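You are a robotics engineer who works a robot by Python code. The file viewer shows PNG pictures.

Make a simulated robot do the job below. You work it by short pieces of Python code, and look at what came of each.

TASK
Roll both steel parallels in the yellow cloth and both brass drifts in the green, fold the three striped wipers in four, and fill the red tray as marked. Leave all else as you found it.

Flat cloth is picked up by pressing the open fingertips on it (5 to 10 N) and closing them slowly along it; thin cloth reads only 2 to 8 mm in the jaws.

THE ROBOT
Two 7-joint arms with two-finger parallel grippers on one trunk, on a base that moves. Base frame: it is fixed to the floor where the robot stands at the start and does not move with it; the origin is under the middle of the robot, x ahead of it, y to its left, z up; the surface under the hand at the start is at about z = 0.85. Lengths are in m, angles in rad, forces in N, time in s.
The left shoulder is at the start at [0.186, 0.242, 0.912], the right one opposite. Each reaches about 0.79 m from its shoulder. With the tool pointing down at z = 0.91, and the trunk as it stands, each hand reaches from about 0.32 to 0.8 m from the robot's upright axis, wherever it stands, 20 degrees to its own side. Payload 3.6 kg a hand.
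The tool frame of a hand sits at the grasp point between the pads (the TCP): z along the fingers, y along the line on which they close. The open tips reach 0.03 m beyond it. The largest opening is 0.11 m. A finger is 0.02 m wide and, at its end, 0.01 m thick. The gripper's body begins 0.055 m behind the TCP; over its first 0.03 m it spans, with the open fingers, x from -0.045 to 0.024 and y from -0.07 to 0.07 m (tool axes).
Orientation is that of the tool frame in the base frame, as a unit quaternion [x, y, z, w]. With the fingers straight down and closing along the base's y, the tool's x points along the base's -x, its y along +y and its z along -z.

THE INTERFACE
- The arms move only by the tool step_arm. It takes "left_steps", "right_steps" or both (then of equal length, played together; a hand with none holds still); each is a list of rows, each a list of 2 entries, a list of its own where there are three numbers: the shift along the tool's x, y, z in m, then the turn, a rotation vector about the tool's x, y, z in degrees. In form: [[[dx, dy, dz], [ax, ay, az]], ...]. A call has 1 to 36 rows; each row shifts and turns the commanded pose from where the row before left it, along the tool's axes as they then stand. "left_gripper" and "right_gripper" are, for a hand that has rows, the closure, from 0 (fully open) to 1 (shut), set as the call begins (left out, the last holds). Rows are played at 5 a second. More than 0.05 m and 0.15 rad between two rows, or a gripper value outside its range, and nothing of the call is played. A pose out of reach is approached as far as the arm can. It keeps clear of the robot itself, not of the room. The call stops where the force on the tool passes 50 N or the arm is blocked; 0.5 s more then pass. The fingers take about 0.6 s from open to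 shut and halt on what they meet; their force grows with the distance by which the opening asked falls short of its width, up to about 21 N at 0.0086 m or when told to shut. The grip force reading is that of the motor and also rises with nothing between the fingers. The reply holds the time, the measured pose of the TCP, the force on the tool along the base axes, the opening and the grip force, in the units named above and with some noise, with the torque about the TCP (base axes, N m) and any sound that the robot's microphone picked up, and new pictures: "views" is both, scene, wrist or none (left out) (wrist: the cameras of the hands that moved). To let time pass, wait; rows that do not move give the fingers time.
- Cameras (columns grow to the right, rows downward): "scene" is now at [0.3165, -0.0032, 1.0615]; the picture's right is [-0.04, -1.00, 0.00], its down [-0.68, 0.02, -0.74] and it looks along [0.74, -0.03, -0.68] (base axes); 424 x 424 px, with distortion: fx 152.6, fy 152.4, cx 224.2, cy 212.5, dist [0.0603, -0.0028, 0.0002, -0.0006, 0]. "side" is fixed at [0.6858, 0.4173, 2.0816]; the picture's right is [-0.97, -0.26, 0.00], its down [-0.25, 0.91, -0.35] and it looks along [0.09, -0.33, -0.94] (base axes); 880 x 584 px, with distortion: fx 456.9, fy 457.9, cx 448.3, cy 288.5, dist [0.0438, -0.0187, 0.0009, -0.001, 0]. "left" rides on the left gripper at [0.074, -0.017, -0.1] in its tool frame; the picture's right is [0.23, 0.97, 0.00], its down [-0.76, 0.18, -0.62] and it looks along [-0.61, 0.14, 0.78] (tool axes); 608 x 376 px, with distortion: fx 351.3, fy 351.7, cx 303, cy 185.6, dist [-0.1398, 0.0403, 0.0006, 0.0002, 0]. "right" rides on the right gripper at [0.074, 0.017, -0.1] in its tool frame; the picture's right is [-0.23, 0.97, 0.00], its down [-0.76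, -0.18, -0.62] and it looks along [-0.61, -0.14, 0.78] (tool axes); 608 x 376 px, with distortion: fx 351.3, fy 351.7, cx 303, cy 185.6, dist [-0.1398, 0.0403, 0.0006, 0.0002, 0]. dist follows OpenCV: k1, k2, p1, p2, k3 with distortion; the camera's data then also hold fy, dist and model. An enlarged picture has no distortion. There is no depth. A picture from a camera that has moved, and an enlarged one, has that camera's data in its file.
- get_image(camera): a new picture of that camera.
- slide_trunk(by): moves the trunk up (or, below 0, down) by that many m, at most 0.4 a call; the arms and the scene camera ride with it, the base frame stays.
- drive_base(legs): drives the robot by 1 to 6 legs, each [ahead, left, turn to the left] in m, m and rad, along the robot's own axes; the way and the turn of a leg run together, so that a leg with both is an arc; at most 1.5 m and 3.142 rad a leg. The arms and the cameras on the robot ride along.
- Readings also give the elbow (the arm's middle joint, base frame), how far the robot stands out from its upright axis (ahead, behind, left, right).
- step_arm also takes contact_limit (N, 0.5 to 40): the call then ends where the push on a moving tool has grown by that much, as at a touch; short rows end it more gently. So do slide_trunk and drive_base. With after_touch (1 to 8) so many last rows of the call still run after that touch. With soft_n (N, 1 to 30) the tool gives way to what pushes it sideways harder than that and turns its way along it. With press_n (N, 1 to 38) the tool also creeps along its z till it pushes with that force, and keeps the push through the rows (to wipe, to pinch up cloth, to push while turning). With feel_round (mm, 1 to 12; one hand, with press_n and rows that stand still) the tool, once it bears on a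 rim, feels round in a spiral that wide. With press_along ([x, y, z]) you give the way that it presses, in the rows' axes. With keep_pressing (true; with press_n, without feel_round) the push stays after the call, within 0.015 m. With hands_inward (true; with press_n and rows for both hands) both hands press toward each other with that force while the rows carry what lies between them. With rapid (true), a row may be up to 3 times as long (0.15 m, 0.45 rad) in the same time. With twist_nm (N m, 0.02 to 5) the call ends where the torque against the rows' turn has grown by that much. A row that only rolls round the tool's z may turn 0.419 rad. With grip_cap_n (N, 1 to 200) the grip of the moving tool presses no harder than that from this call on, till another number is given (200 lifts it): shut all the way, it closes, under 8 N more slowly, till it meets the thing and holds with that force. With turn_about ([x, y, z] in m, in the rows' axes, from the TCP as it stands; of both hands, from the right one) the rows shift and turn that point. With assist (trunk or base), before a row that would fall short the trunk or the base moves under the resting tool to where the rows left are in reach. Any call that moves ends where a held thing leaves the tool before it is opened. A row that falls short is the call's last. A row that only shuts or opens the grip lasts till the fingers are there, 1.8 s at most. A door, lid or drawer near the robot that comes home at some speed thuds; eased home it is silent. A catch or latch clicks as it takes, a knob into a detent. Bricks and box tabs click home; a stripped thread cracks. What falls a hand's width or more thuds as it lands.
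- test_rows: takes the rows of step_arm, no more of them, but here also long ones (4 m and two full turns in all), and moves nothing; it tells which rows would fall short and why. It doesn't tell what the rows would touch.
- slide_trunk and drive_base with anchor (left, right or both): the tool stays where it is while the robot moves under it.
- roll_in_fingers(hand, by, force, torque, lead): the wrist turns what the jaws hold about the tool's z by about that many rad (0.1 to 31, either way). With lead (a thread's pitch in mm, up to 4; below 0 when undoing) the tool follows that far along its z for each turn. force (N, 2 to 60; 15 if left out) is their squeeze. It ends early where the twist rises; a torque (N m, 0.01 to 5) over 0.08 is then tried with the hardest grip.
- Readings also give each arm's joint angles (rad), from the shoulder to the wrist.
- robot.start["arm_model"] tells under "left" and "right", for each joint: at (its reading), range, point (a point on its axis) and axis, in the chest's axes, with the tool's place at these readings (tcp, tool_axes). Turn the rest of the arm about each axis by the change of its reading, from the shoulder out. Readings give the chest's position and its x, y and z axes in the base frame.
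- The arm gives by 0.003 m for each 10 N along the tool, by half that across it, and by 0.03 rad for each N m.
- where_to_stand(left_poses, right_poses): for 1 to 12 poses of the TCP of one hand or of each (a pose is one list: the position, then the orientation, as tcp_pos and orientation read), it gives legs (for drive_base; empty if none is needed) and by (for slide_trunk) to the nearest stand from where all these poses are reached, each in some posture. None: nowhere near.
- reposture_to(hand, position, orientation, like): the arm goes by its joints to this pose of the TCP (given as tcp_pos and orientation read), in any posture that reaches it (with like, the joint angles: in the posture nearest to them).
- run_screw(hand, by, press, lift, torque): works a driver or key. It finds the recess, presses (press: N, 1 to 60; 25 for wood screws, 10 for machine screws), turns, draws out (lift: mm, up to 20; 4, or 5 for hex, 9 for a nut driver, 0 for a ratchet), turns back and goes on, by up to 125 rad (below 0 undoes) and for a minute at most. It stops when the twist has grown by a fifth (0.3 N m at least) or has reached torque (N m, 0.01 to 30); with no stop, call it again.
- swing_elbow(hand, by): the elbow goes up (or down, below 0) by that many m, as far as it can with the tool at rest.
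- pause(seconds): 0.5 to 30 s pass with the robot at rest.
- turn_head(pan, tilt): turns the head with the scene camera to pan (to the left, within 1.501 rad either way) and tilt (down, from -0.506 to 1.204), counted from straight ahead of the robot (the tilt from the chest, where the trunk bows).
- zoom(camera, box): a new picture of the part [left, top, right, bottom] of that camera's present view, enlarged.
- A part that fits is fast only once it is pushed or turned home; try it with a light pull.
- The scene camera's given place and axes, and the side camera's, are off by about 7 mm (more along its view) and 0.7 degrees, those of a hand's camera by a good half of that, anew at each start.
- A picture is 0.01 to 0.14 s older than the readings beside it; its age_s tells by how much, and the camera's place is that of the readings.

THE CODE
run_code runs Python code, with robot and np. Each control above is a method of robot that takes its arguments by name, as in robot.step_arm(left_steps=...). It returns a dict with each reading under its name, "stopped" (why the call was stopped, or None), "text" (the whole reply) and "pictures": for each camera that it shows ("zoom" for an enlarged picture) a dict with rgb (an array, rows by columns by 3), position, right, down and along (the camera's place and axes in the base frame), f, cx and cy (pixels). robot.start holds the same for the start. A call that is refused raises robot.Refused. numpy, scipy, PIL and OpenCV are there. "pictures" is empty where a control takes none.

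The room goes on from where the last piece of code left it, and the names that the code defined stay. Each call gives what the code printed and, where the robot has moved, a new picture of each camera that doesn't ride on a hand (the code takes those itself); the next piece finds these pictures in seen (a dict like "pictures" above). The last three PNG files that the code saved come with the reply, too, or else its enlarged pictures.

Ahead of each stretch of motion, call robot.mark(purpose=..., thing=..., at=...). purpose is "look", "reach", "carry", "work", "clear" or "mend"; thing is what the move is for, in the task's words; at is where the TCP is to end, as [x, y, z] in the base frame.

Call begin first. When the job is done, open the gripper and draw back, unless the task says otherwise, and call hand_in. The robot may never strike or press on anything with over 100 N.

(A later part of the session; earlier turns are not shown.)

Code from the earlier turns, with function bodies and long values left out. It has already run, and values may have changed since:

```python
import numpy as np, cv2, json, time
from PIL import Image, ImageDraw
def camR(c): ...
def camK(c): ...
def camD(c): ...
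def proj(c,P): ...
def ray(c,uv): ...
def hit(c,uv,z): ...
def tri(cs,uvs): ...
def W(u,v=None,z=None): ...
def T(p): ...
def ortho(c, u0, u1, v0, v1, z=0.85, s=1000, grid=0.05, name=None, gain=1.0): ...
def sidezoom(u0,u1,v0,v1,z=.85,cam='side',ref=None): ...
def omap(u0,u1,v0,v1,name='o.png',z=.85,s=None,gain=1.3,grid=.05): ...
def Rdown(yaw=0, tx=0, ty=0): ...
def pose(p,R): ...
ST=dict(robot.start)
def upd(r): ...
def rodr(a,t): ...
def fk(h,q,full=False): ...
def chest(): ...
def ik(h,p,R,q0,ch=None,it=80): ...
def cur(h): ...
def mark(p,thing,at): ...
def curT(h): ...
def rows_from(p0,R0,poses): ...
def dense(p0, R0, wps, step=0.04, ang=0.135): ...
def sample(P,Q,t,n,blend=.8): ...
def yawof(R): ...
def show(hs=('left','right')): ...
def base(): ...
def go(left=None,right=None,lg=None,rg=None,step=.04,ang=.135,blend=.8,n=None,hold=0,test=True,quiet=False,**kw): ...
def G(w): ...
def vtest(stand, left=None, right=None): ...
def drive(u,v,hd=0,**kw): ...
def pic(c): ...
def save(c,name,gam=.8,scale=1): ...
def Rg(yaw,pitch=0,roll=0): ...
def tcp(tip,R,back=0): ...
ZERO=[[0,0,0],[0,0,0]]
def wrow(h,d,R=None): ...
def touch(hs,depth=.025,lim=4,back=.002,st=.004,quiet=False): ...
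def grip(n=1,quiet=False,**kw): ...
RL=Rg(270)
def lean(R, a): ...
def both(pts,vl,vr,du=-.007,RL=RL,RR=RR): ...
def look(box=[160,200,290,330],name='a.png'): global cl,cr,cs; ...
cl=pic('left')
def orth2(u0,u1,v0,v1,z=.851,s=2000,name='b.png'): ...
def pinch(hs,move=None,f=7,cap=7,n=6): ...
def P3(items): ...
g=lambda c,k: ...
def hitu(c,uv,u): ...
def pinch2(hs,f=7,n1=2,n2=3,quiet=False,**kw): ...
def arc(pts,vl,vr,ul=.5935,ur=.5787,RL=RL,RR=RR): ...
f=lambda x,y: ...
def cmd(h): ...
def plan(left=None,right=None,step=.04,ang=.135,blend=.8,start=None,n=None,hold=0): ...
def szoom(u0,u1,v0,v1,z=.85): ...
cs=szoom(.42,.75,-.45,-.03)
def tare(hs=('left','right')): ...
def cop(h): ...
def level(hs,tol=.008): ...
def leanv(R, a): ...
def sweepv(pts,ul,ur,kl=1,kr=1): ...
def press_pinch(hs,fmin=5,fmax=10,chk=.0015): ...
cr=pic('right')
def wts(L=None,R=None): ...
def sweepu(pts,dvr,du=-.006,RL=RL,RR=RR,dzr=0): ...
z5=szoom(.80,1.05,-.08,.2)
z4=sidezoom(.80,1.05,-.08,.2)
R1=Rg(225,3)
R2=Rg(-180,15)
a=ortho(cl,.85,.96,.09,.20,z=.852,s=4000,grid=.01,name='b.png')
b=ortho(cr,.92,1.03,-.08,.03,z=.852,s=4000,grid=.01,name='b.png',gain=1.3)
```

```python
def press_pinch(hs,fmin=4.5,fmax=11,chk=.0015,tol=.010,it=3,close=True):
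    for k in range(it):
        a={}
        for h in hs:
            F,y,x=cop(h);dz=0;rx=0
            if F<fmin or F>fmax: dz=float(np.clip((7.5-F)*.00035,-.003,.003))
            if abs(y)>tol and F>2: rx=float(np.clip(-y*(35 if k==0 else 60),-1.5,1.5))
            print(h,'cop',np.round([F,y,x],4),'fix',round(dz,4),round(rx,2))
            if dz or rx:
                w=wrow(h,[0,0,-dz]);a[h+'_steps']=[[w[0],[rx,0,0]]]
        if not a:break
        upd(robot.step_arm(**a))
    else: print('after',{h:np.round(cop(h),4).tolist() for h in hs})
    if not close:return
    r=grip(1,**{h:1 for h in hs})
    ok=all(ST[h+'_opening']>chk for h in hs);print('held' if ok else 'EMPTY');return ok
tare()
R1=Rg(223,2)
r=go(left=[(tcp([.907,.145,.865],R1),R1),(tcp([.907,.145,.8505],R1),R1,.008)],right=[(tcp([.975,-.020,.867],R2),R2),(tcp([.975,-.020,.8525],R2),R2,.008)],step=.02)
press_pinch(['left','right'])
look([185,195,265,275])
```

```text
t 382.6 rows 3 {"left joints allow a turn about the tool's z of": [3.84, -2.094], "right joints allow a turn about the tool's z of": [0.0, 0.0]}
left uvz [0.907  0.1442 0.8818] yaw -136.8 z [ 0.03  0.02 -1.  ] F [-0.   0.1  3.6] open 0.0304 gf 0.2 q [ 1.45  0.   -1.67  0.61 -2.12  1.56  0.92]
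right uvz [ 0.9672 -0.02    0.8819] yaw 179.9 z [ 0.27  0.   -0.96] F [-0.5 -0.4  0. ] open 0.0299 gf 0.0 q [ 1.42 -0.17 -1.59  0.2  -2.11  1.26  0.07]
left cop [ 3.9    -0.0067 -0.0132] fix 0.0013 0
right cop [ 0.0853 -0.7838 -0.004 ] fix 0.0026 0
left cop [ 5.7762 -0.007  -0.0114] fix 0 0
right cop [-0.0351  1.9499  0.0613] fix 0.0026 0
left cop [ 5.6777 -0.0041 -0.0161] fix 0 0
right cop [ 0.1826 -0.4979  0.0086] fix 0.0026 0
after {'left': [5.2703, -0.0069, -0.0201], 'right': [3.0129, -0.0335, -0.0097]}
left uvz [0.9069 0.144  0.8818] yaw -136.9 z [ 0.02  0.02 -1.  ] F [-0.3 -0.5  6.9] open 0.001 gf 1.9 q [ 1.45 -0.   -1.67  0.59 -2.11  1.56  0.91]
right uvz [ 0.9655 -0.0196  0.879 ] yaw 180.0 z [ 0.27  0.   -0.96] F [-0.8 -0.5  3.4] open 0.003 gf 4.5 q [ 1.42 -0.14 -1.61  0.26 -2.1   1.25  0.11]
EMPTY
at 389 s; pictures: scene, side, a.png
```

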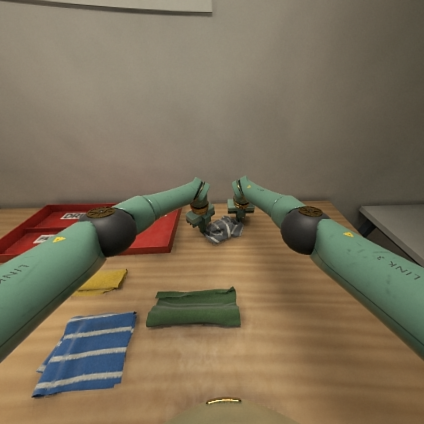

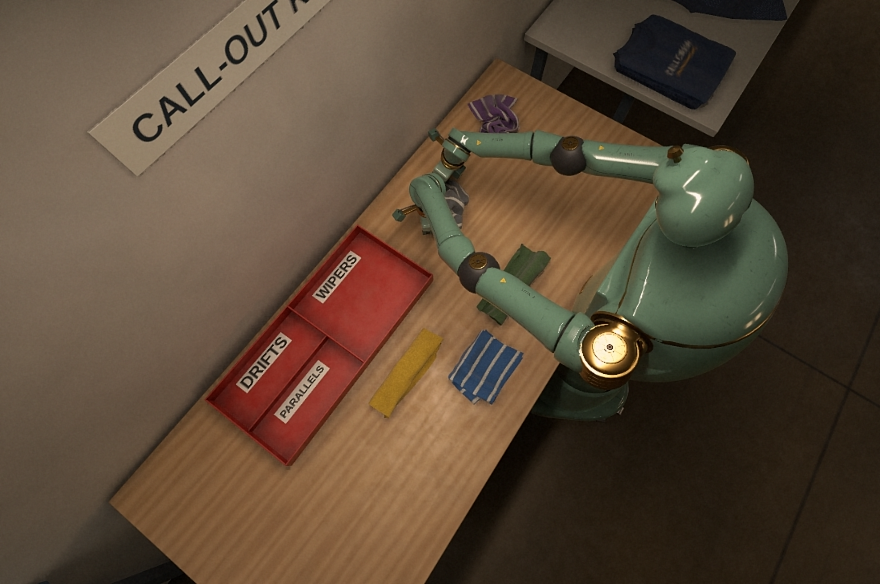

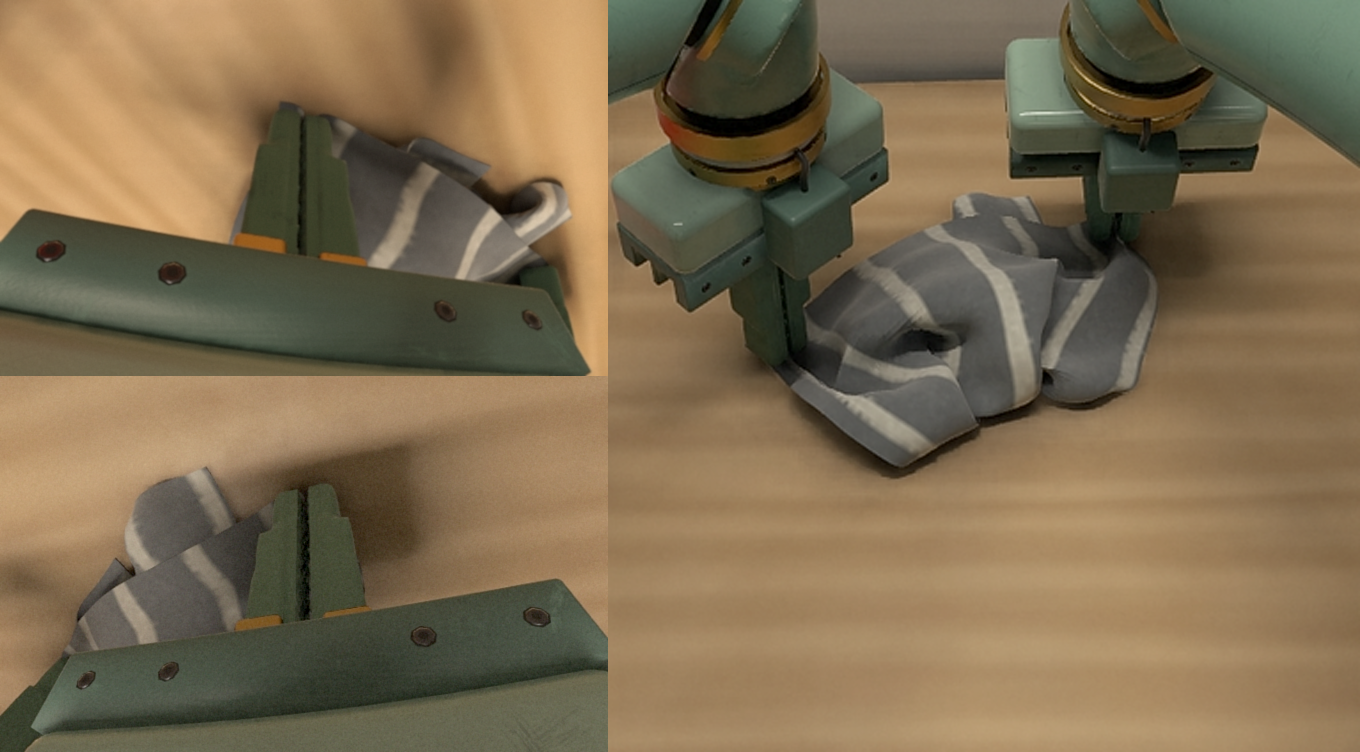

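```python
z1=robot.zoom(camera='right',box=[220,70,400,250])['pictures']['zoom']
z2=robot.zoom(camera='left',box=[220,80,400,250])['pictures']['zoom']
Image.fromarray(np.hstack([g(z2,.6),g(z1,.5)])).save('a.png')
z3=robot.zoom(camera='scene',box=[195,205,250,248])['pictures']['zoom'];save(z3,'b.png',.55,2)
show()
```

```text
left uvz [0.9069 0.144  0.8818] yaw -136.9 z [ 0.02  0.02 -1.  ] F [-0.3 -0.5  6.9] open 0.001 gf 1.9 q [ 1.45 -0.   -1.67  0.59 -2.11  1.56  0.91]
right uvz [ 0.9655 -0.0196  0.879 ] yaw 180.0 z [ 0.27  0.   -0.96] F [-0.8 -0.5  3.4] open 0.003 gf 4.5 q [ 1.42 -0.14 -1.61  0.26 -2.1   1.25  0.11]
at 389 s; pictures: a.png, b.png
```

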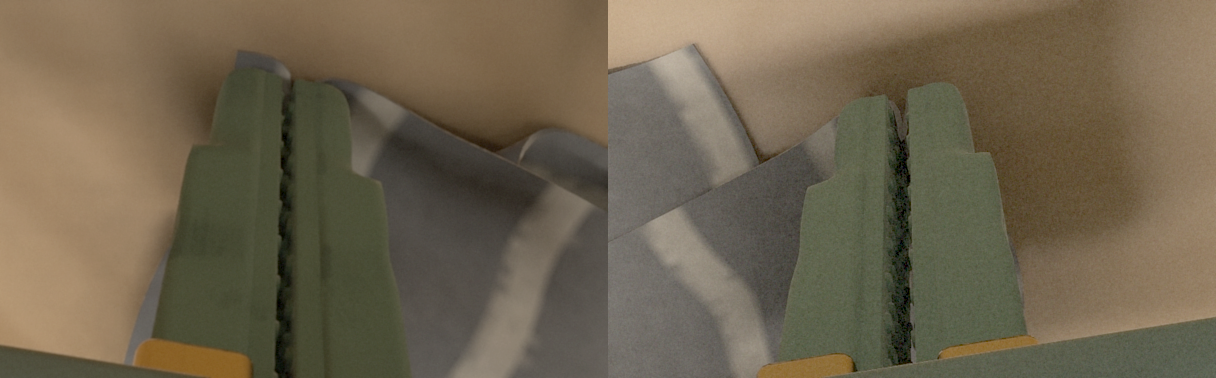

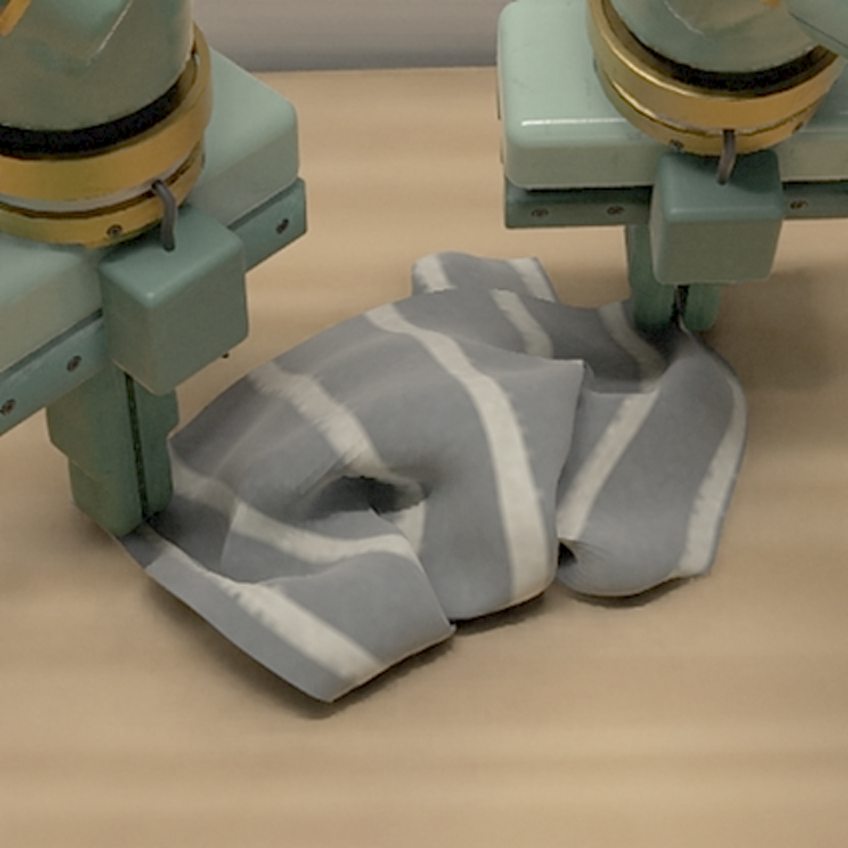

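```python
mark('work','grey striped wiper',[.89,.15,.94])
r=go(left=[([.906,.144,.895],R1,.008),([.90,.148,.93],R1,.02)],right=[([.963,-.020,.893],R2,.008),([.95,-.025,.93],R2,.02)])
look([185,195,265,275])
```

```text
t 390.5 rows 4 {"left joints allow a turn about the tool's z of": [4.014, -2.094], "right joints allow a turn about the tool's z of": [2.793, -3.316]}
left uvz [0.9003 0.1479 0.9297] yaw -136.8 z [ 0.03  0.03 -1.  ] F [ 0.5 -0.3 -0.3] open 0.0002 gf 0.0 q [ 1.55  0.11 -1.69  0.85 -2.13  1.65  1.01]
right uvz [ 0.9514 -0.025   0.929 ] yaw 179.7 z [ 0.26 -0.01 -0.97] F [-0.1 -0.3  0. ] open 0.0028 gf 4.8 q [ 1.55  0.1  -1.7   0.78 -2.14  1.39  0.35]
at 391 s; pictures: scene, side, a.png
```

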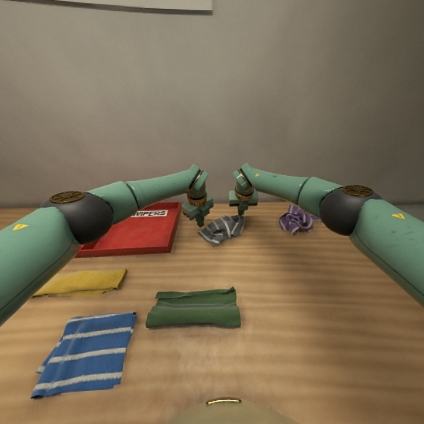

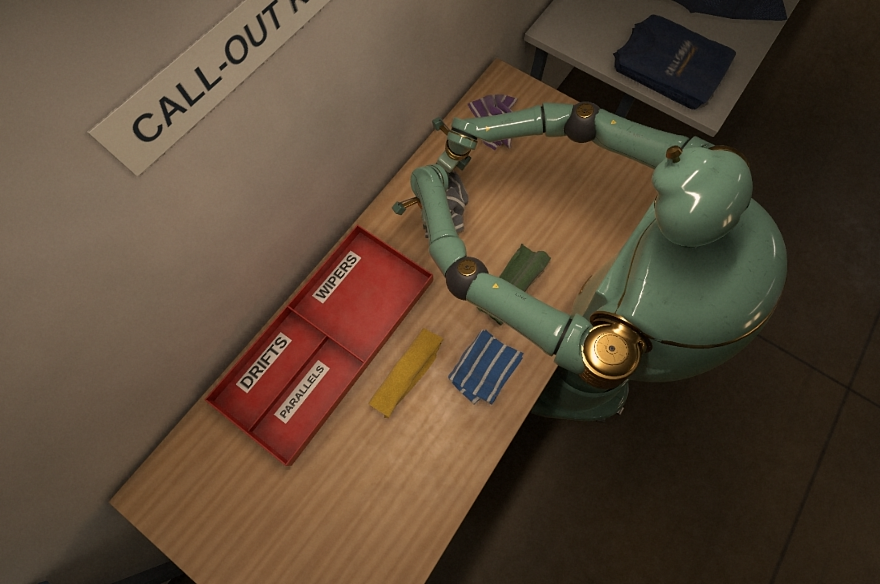

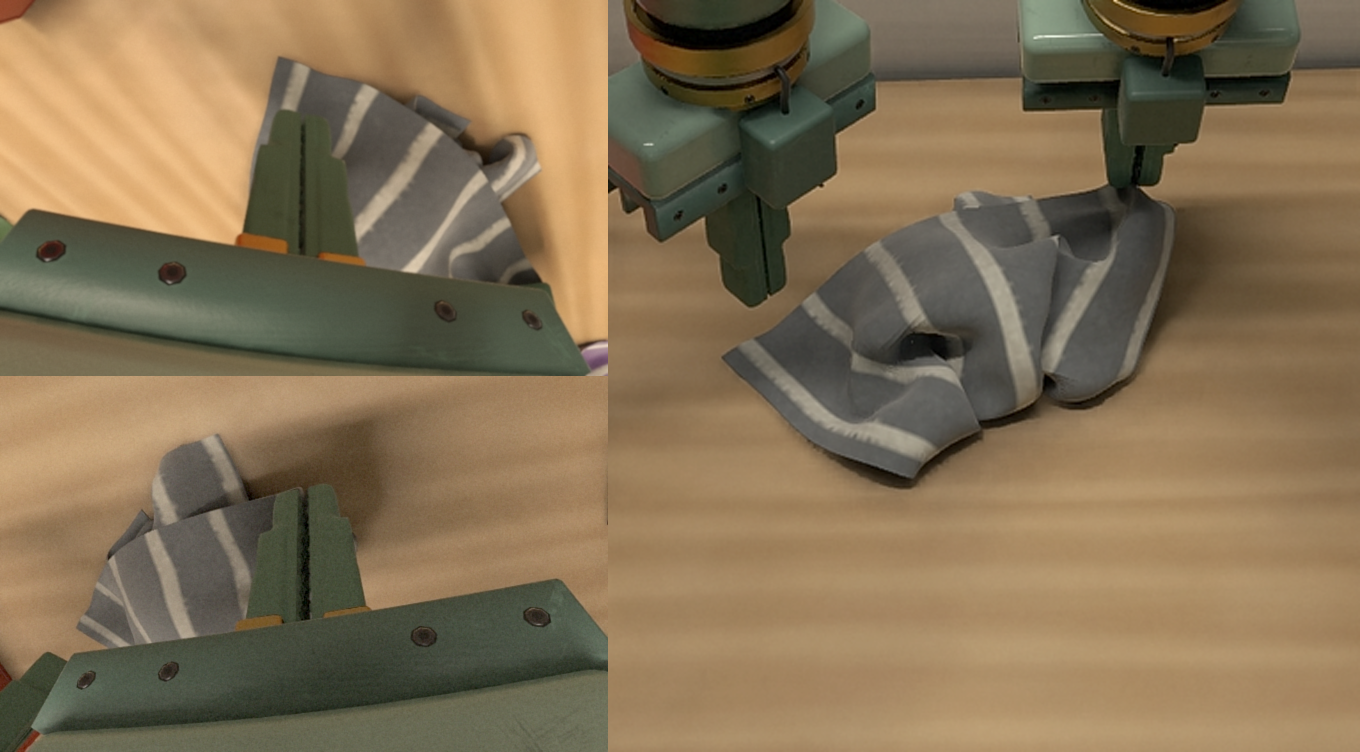

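```python
c=T(hit(cl,[[279,57],[375,88]],.852));print(c)
C=c[0,:2]+.003*np.array([.7,-.7]);e=np.array([.68,-.73]);n=np.array([-.73,-.68])
P=C+.027*e+.013*n;print(P)
tare(['left'])
R1=Rg(223,0)
mark('mend','grey striped wiper',[P[0],P[1],.88])
r=go(left=[(tcp([*P,.868],R1),R1),(tcp([*P,.8492],R1),R1,.008)],step=.016,lg=G(.044))
press_pinch(['left'])
z2=robot.zoom(camera='left',box=[220,80,400,250])['pictures']['zoom'];save(z2,'a.png',.6)
```

```text
[[0.9023 0.1728 0.852 ]
 [0.9357 0.1305 0.852 ]]
[0.9133 0.1421]
t 392.0 rows 5 {"left joints allow a turn about the tool's z of": [3.84, -2.269]}
left uvz [0.9132 0.1431 0.8817] yaw -137.3 z [-0.  0. -1.] F [-1.1  0.7  8.8] open 0.0442 gf 0.0 q [ 1.45 -0.09 -1.66  0.39 -2.06  1.58  0.78]
left cop [ 9.0948  0.0128 -0.0022] fix 0 -0.45
left cop [ 8.7035 -0.0125 -0.0068] fix 0 0.75
left cop [ 7.9963  0.0145 -0.0093] fix 0 -0.87
after {'left': [6.3027, -0.0142, -0.0041]}
left uvz [0.9131 0.1422 0.8816] yaw -137.3 z [ 0.   -0.01 -1.  ] F [-1.  -0.2  5.8] open 0.0028 gf 9.1 q [ 1.45 -0.06 -1.66  0.45 -2.06  1.57  0.81]
held
at 399 s; pictures: scene, side, a.png
```

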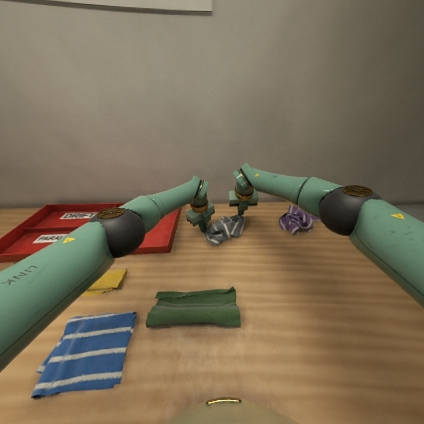

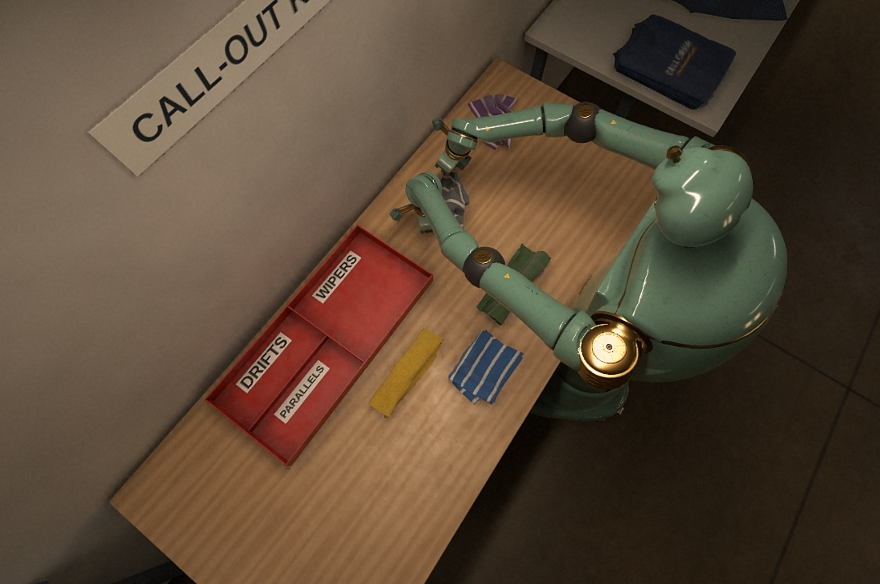

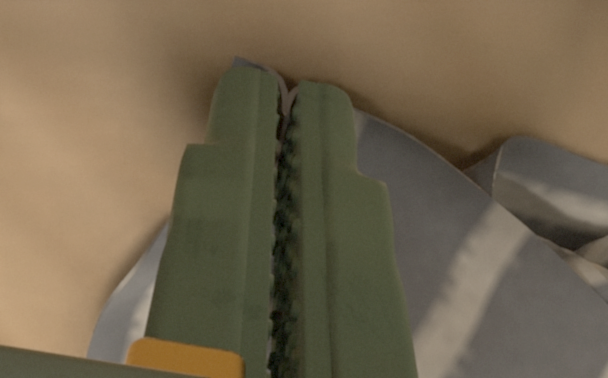

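```python
RF=Rg(180);RFr=Rg(-180)
mark('work','grey striped wiper',[.76,.16,1.24])
r=go(left=[([.912,.143,.895],R1,.01),([.885,.148,.96],Rg(210)),([.80,.158,1.12],Rg(188)),([.76,.16,1.24],RF)],
     right=[([.95,-.025,.935],R2,.01),([.92,-.025,.975],Rg(-180,12)),([.80,-.02,1.12],Rg(-180,3)),([.753,-.02,1.24],RFr)],step=.04,hold=1)
look([130,100,320,320])
```

```text
t 401.5 rows 12 {"left joints allow a turn about the tool's z of": [3.316, -2.967], "right joints allow a turn about the tool's z of": [2.967, -3.316]}
left uvz [0.7589 0.1592 1.239 ] yaw -179.8 z [-0.    0.01 -1.  ] F [ 0.6 -0.2 -0.3] open 0.0028 gf 8.8 q [ 2.2   0.4  -1.62  1.5  -1.87  2.18  0.37]
right uvz [ 0.7536 -0.0208  1.2403] yaw -179.7 z [ 0.  0. -1.] F [-0.5 -0.2  0.1] open 0.0028 gf 4.2 q [ 2.22  0.39 -1.63  1.52 -1.84  2.16  0.4 ]
at 402 s; pictures: scene, side, a.png
```

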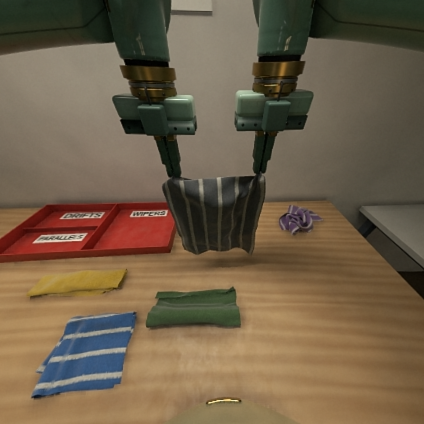

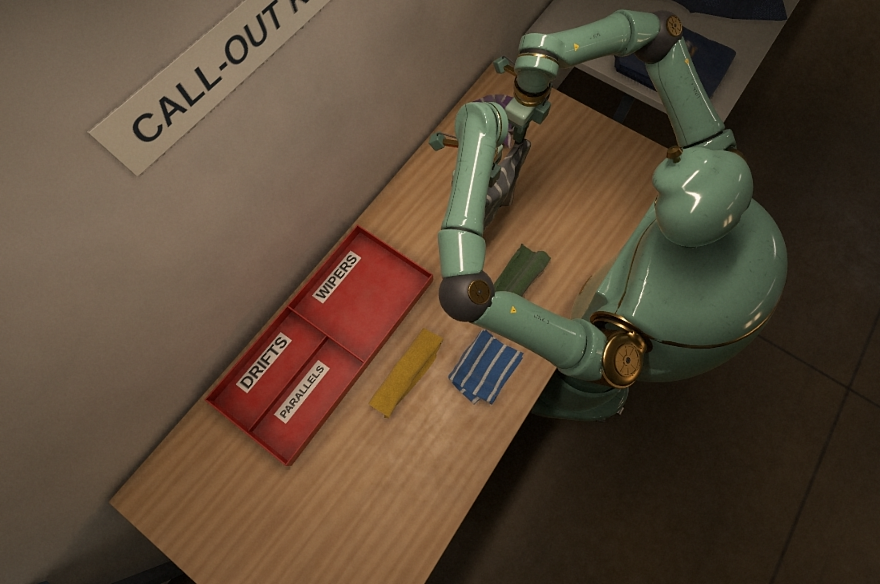

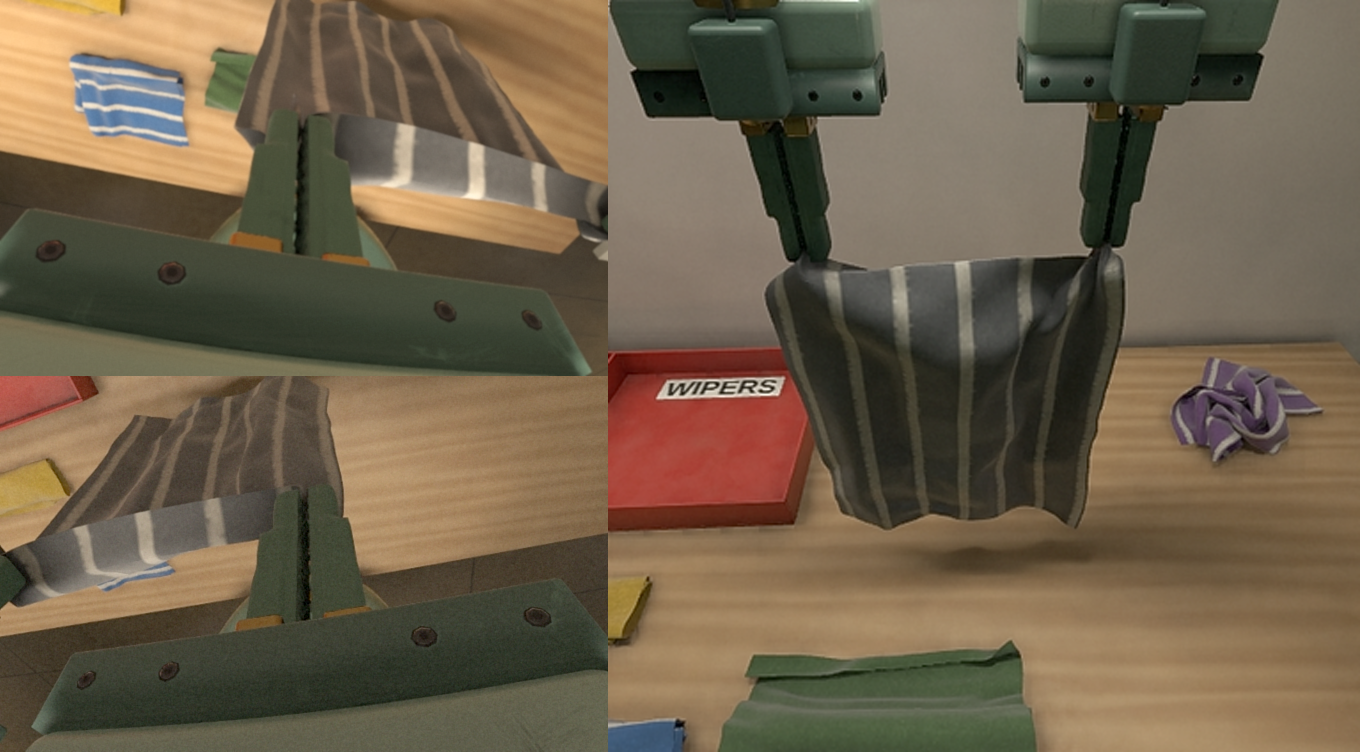

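```python
s=752/424;f=lambda x,y:[(x-608)/s,y/s]
print(P3([(cs,f(1077,527)),(cr,(327,385-376))]),P3([(cs,f(838,508)),(cr,(135,415-376))]))
mark('carry','grey striped wiper',[.63,-.11,1.24])
r=drive(.17,-.20)
show()
```

```text
(array([ 0.7413, -0.0459,  0.912 ]), array([0.9, 1.3])) (array([0.7662, 0.1896, 0.9173]), array([3.4, 5.1]))
base [ 0.1707 -0.2054] -0.1 None
left uvz [ 0.6333 -0.112   1.239 ] yaw -179.8 z [-0.    0.01 -1.  ] F [ 0.6  0.1 -0.6] open 0.0028 gf 9.2 q [ 2.2   0.4  -1.62  1.5  -1.87  2.18  0.37]
right uvz [ 0.6277 -0.292   1.2404] yaw -179.8 z [ 0.  0. -1.] F [-0.6 -0.3  0.2] open 0.0028 gf 4.0 q [ 2.22  0.39 -1.63  1.52 -1.84  2.16  0.4 ]
at 404 s; pictures: scene, side
```

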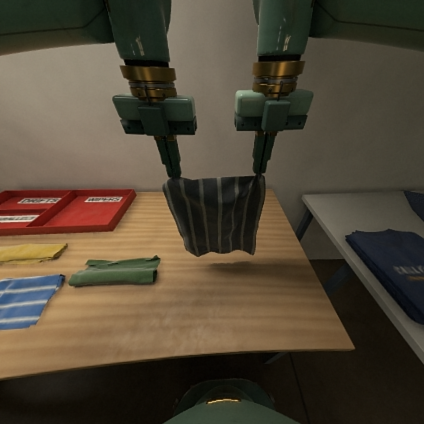

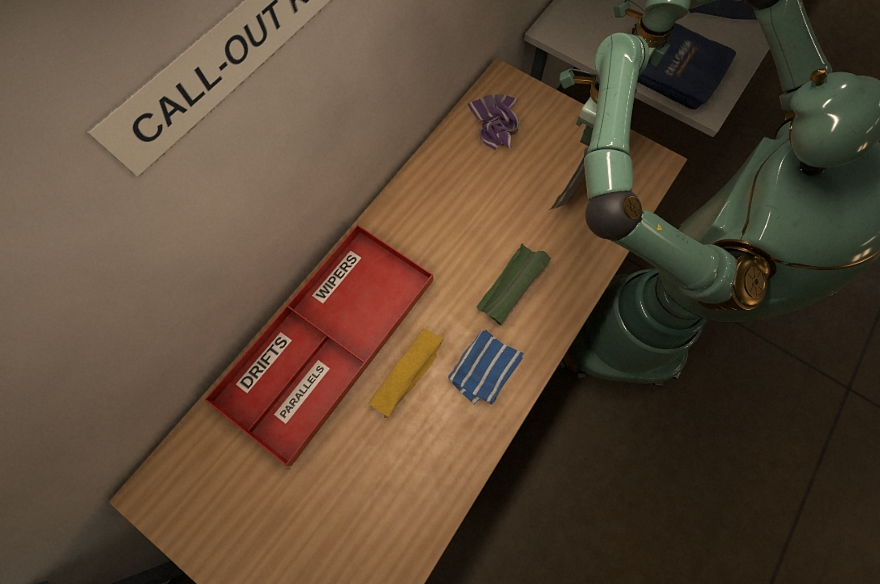

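```python
def pair(pts,vl,vr,Rl,Rr_,du=-.007):
    return dict(left=[([q[0],vl,q[1]],Rl)+tuple(q[2:]) for q in pts],right=[([q[0]+du,vr,q[1]],Rr_)+tuple(q[2:]) for q in pts])
mark('work','grey striped wiper',[.76,-.11,.881])
A=pair([(.47,1.22,.035),(.43,1.188,.02),(.46,1.168,.02),(.725,.905),(.76,.8805,.014)],-.112,-.296,RF,RFr)
r=go(**A,step=.03)
look([160,215,300,355])
```

```text
t 409.9 rows 25 {"left joints allow a turn about the tool's z of": [3.316, -2.793], "right joints allow a turn about the tool's z of": [2.793, -3.316]}
left uvz [ 0.759  -0.1117  0.8818] yaw 180.0 z [-0.  0. -1.] F [-0.5 -0.7  4.2] open 0.0028 gf 8.7 q [ 1.49  0.14 -1.76  0.86 -2.03  1.53  0.29]
right uvz [ 0.7531 -0.2954  0.8814] yaw 179.9 z [-0.  0. -1.] F [-0.7  0.5  1.5] open 0.003 gf 4.5 q [ 1.5   0.15 -1.78  0.9  -2.01  1.52  0.32]
at 410 s; pictures: scene, side, a.png
```

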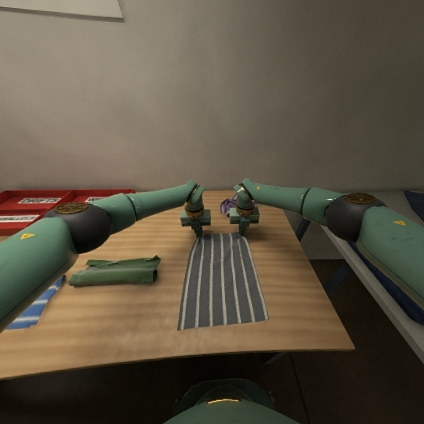

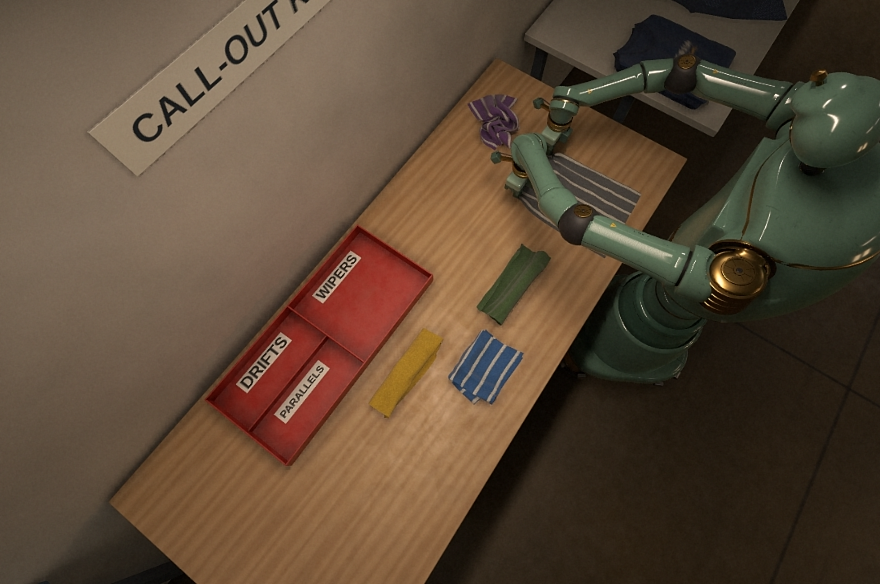

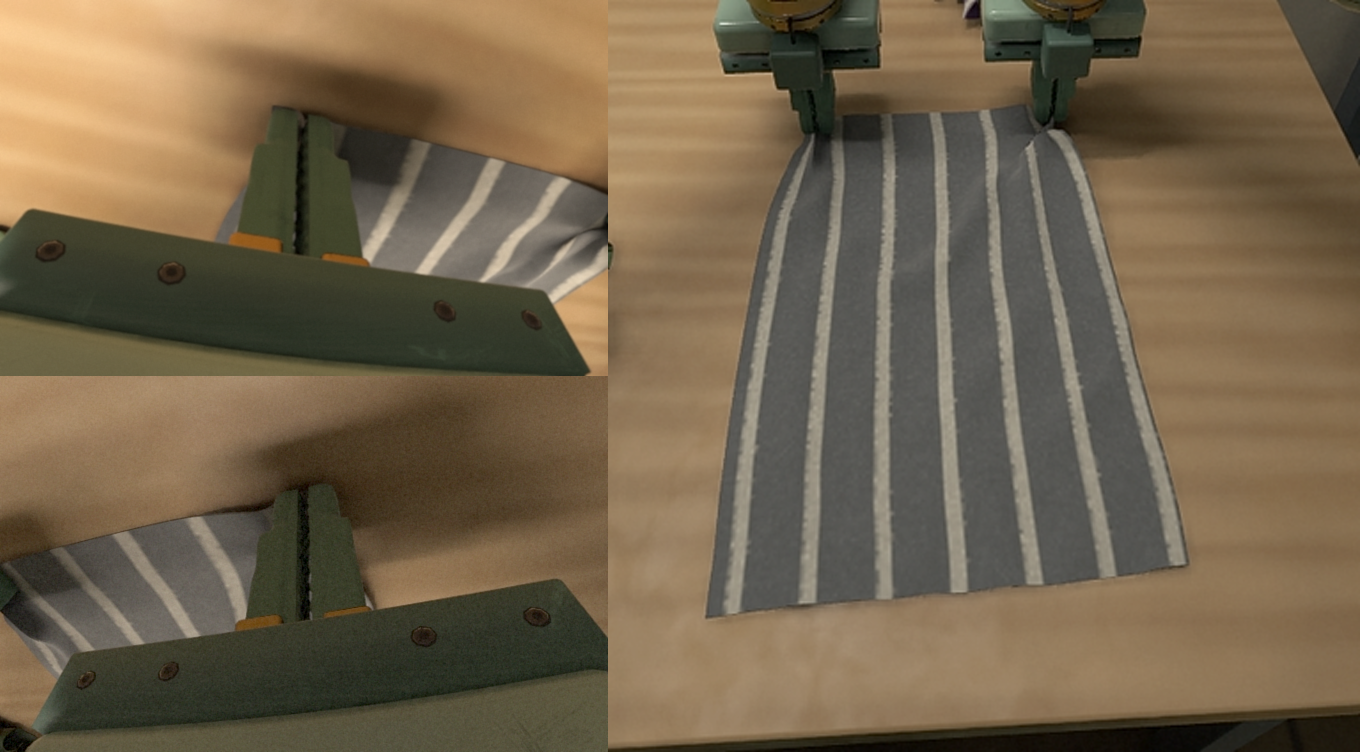

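```python
mark('clear','grey striped wiper',[.76,-.095,.91])
r=go(left=[([.759,-.094,.8812],RF)],right=[([.753,-.308,.8805],RFr)],lg=G(.042),rg=G(.032),step=.009,quiet=True)
RRi=Rg(-90)
mark('reach','grey striped wiper',[.60,-.08,.94])
r=go(left=[([.759,-.094,.90],RF,.02),([.72,-.07,.945],Rg(205)),([.60,-.06,.955],RL)],right=[([.753,-.308,.90],RFr,.02),([.71,-.33,.945],Rg(-155)),([.595,-.345,.955],RRi)],lg=G(.044),rg=G(.044),ang=.145)
look([160,215,300,355])
a=ortho(cs,.40,.80,-.38,-.02,z=.851,s=2200,grid=.02,name='b.png',gain=1.2)
```

```text
t 414.9 rows 12 {"left joints allow a turn about the tool's z of": [5.411, -1.047], "right joints allow a turn about the tool's z of": [4.189, -2.443]}
left uvz [ 0.5997 -0.0606  0.9554] yaw -89.9 z [-0.01 -0.01 -1.  ] F [ 0.4 -0.2 -0.5] open 0.0442 gf 0.1 q [ 1.48  0.67 -1.56  1.93 -2.33  1.83  2.27]
right uvz [ 0.5952 -0.3456  0.9559] yaw -89.6 z [ 0. -0. -1.] F [-0.2 -0.2  0.3] open 0.044 gf 0.0 q [ 1.8   0.61 -1.96  1.95 -2.03  1.47 -0.68]
at 415 s; pictures: scene, side, a.png, b.png
```

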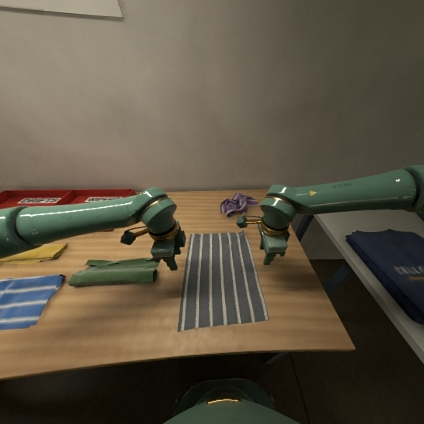

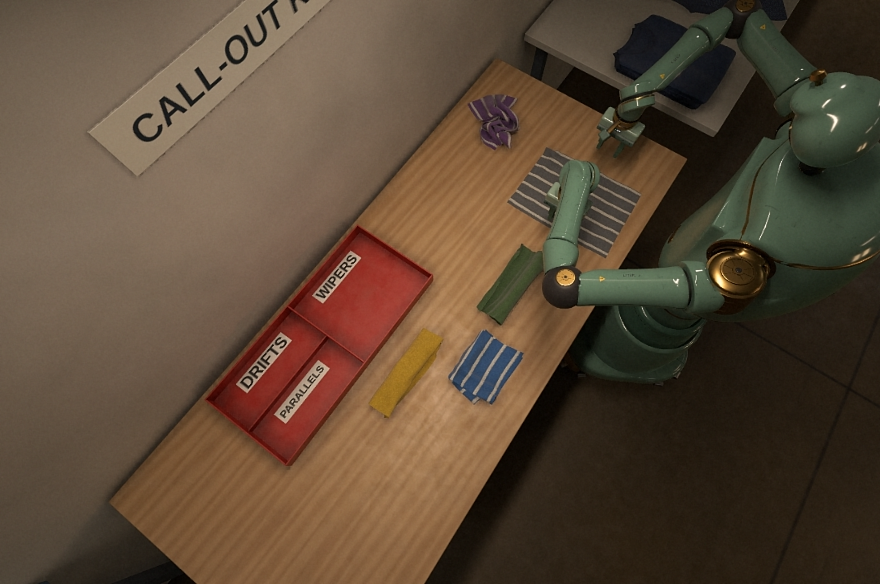

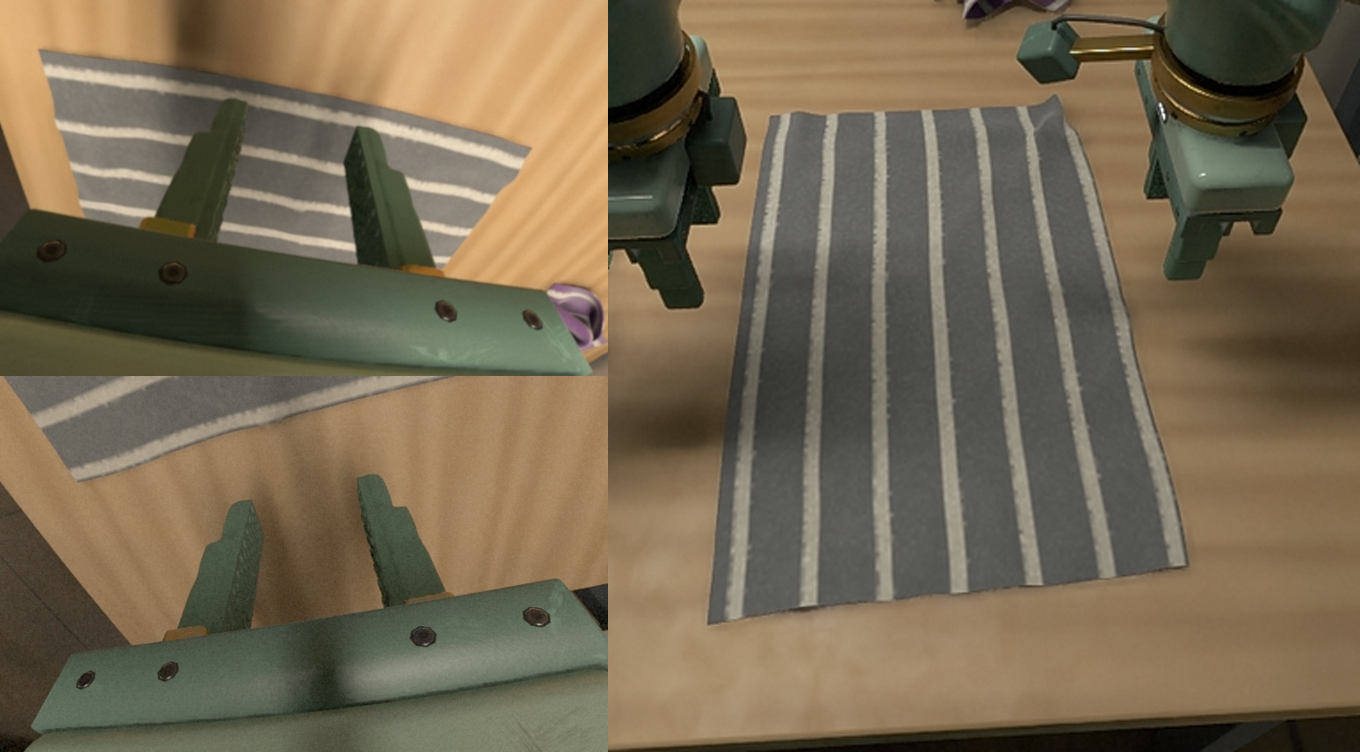

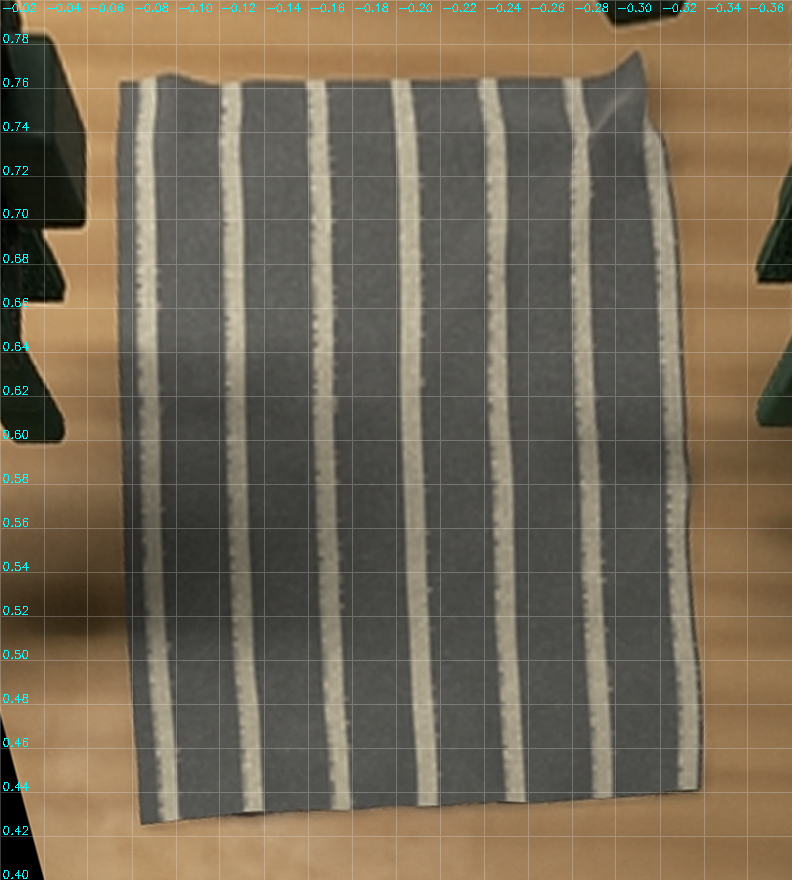

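```python
print(T(hit(cl,[[38,49],[531,150],[290,88]],.851)),T(hit(cr,[[78,482-376],[300,414-376]],.851)))
def press_pinch(hs,fmin=4.5,fmax=11.5,chk=.0018,tol=.015,it=3,close=True):
    lev=set()
    for k in range(it):
        a={}
        for h in hs:
            F,y,x=cop(h);dz=0;rx=0
            if F<fmin or F>fmax: dz=float(np.clip((7.5-F)*.00035,-.003,.003))
            if abs(y)>tol and F>2.5 and h not in lev: rx=float(np.clip(-y*20,-.6,.6));lev.add(h)
            print(h,'cop',np.round([F,y,x],4),'fix',round(dz,4),round(rx,2))
            if dz or rx:
                w=wrow(h,[0,0,-dz]);a[h+'_steps']=[[w[0],[rx,0,0]]]
        if not a:break
        upd(robot.step_arm(**a))
    if not close:return
    r=grip(1,**{h:1 for h in hs})
    ok=all(ST[h+'_opening']>chk for h in hs);print('held' if ok else 'EMPTY');return ok
```

```text
[[ 0.4358 -0.0787  0.851 ]
 [ 0.7727 -0.0744  0.851 ]
 [ 0.5939 -0.0723  0.851 ]] [[ 0.445  -0.3334  0.851 ]
 [ 0.5984 -0.3278  0.851 ]]
at 415 s; pictures: none, as the robot has not moved
```

```python
Ra=Rg(272);Rb=Rg(-88)
tare()
mark('reach','grey striped wiper',[.613,-.0865,.88])
r=go(left=[([.613,-.0865,.897],Ra),([.613,-.0865,.8795],Ra,.009)],right=[([.615,-.315,.897],Rb),([.615,-.315,.8795],Rb,.009)],step=.025)
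ok=press_pinch(['left','right'])
look([160,215,300,355])
```

```text
t 416.3 rows 5 {"left joints allow a turn about the tool's z of": [5.585, -0.873], "right joints allow a turn about the tool's z of": [4.189, -2.443]}
left uvz [ 0.6126 -0.0858  0.8812] yaw -88.1 z [ 0.    0.01 -1.  ] F [0.6 0.6 5.1] open 0.044 gf 0.1 q [ 1.34  0.54 -1.6   1.76 -2.44  1.71  2.33]
right uvz [ 0.6151 -0.3144  0.8803] yaw -87.9 z [-0.  0. -1.] F [-0.7 -0.6  2.1] open 0.044 gf 0.0 q [ 1.63  0.46 -1.98  1.72 -2.08  1.36 -0.69]
left cop [ 5.5933  0.0075 -0.0035] fix 0 0
right cop [ 1.7988 -0.0074 -0.0166] fix 0.002 0
left cop [ 4.1951  0.0089 -0.0043] fix 0.0012 0
right cop [ 7.5944 -0.0187 -0.0025] fix 0 0.37
left cop [ 8.1959  0.0048 -0.0018] fix 0 0
right cop [ 5.0991 -0.0146 -0.0047] fix 0 0
left uvz [ 0.6136 -0.0864  0.8814] yaw -87.8 z [ 0.01  0.01 -1.  ] F [1.1 0.2 6. ] open 0.007 gf 2.5 q [ 1.34  0.54 -1.6   1.76 -2.44  1.71  2.34]
right uvz [ 0.6156 -0.3142  0.88  ] yaw -88.2 z [-0.01  0.01 -1.  ] F [0.5 1.  5.7] open 0.0059 gf 3.2 q [ 1.63  0.46 -1.98  1.72 -2.07  1.36 -0.69]
held
at 422 s; pictures: scene, side, a.png
```

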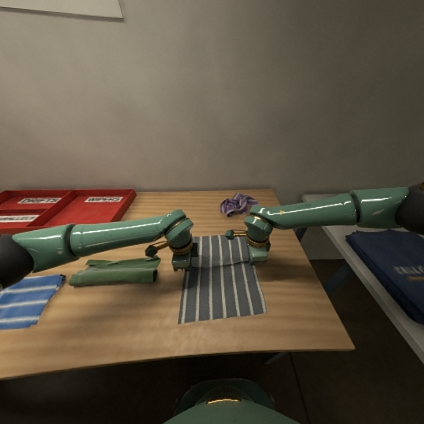

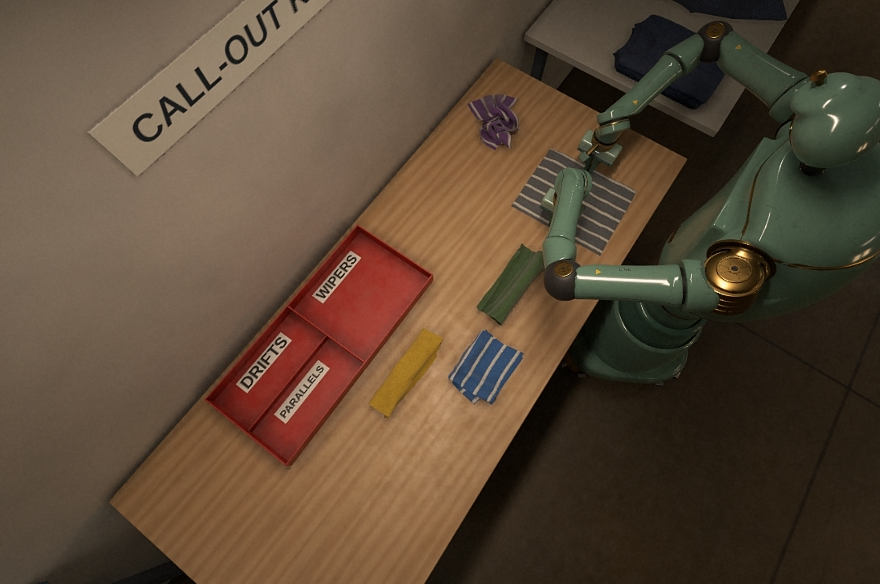

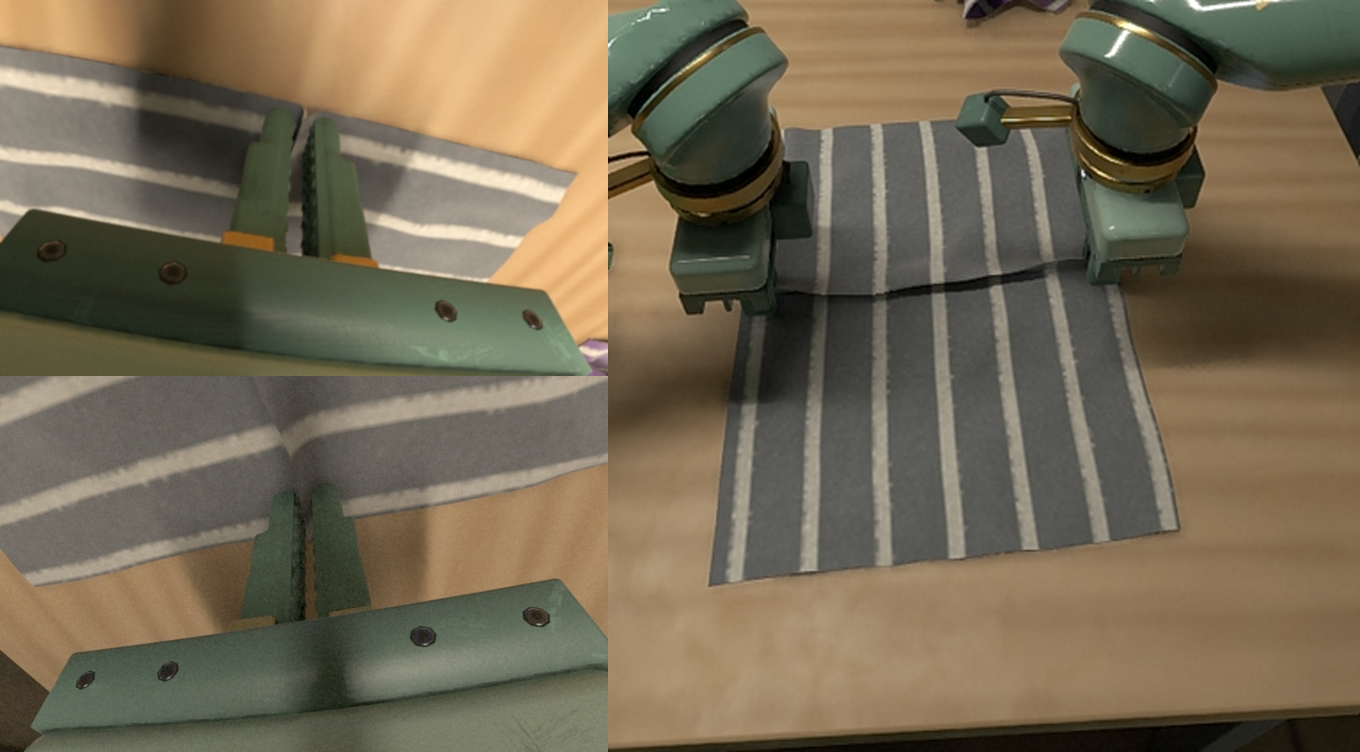

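```python
r=upd(robot.step_arm(left_steps=[ZERO]*3,right_steps=[ZERO]*3));show()
def swing(pts,d=.228):
    L=[];Rr=[]
    for q in pts:
        u,v,z,a=q[:4];s=tuple(q[4:]);e=np.array([-np.sin(np.radians(a)),np.cos(np.radians(a))])*d/2
        L.append(([u+e[0],v+e[1],z],Rg(270+a))+s);Rr.append(([u-e[0]-.006,v-e[1],z],Rg(-90+a))+s)
    return dict(left=L,right=Rr)
if min(ST['left_finger_force'],ST['right_finger_force'])>2.5 and max(ST['left_opening'],ST['right_opening'])<.0045:
    mark('work','grey striped wiper',[.705,-.255,1.06])
    A=swing([(.6175,-.2,.895,2,.01),(.615,-.2,1.0,0),(.61,-.205,1.055,-15),(.605,-.215,1.065,-35),(.60,-.23,1.065,-55),(.595,-.245,1.065,-75),(.592,-.255,1.06,-90)])
    r=go(**A,step=.035,hold=1)
    look([170,190,320,360])
```

```text
left uvz [ 0.6136 -0.0864  0.8814] yaw -87.8 z [ 0.01  0.01 -1.  ] F [1.1 0.2 6. ] open 0.007 gf 2.7 q [ 1.34  0.54 -1.6   1.76 -2.44  1.71  2.34]
right uvz [ 0.6156 -0.3142  0.88  ] yaw -88.2 z [-0.01  0.01 -1.  ] F [0.5 0.9 5.7] open 0.0059 gf 3.7 q [ 1.63  0.46 -1.98  1.72 -2.07  1.36 -0.69]
at 423 s; pictures: scene, side
```

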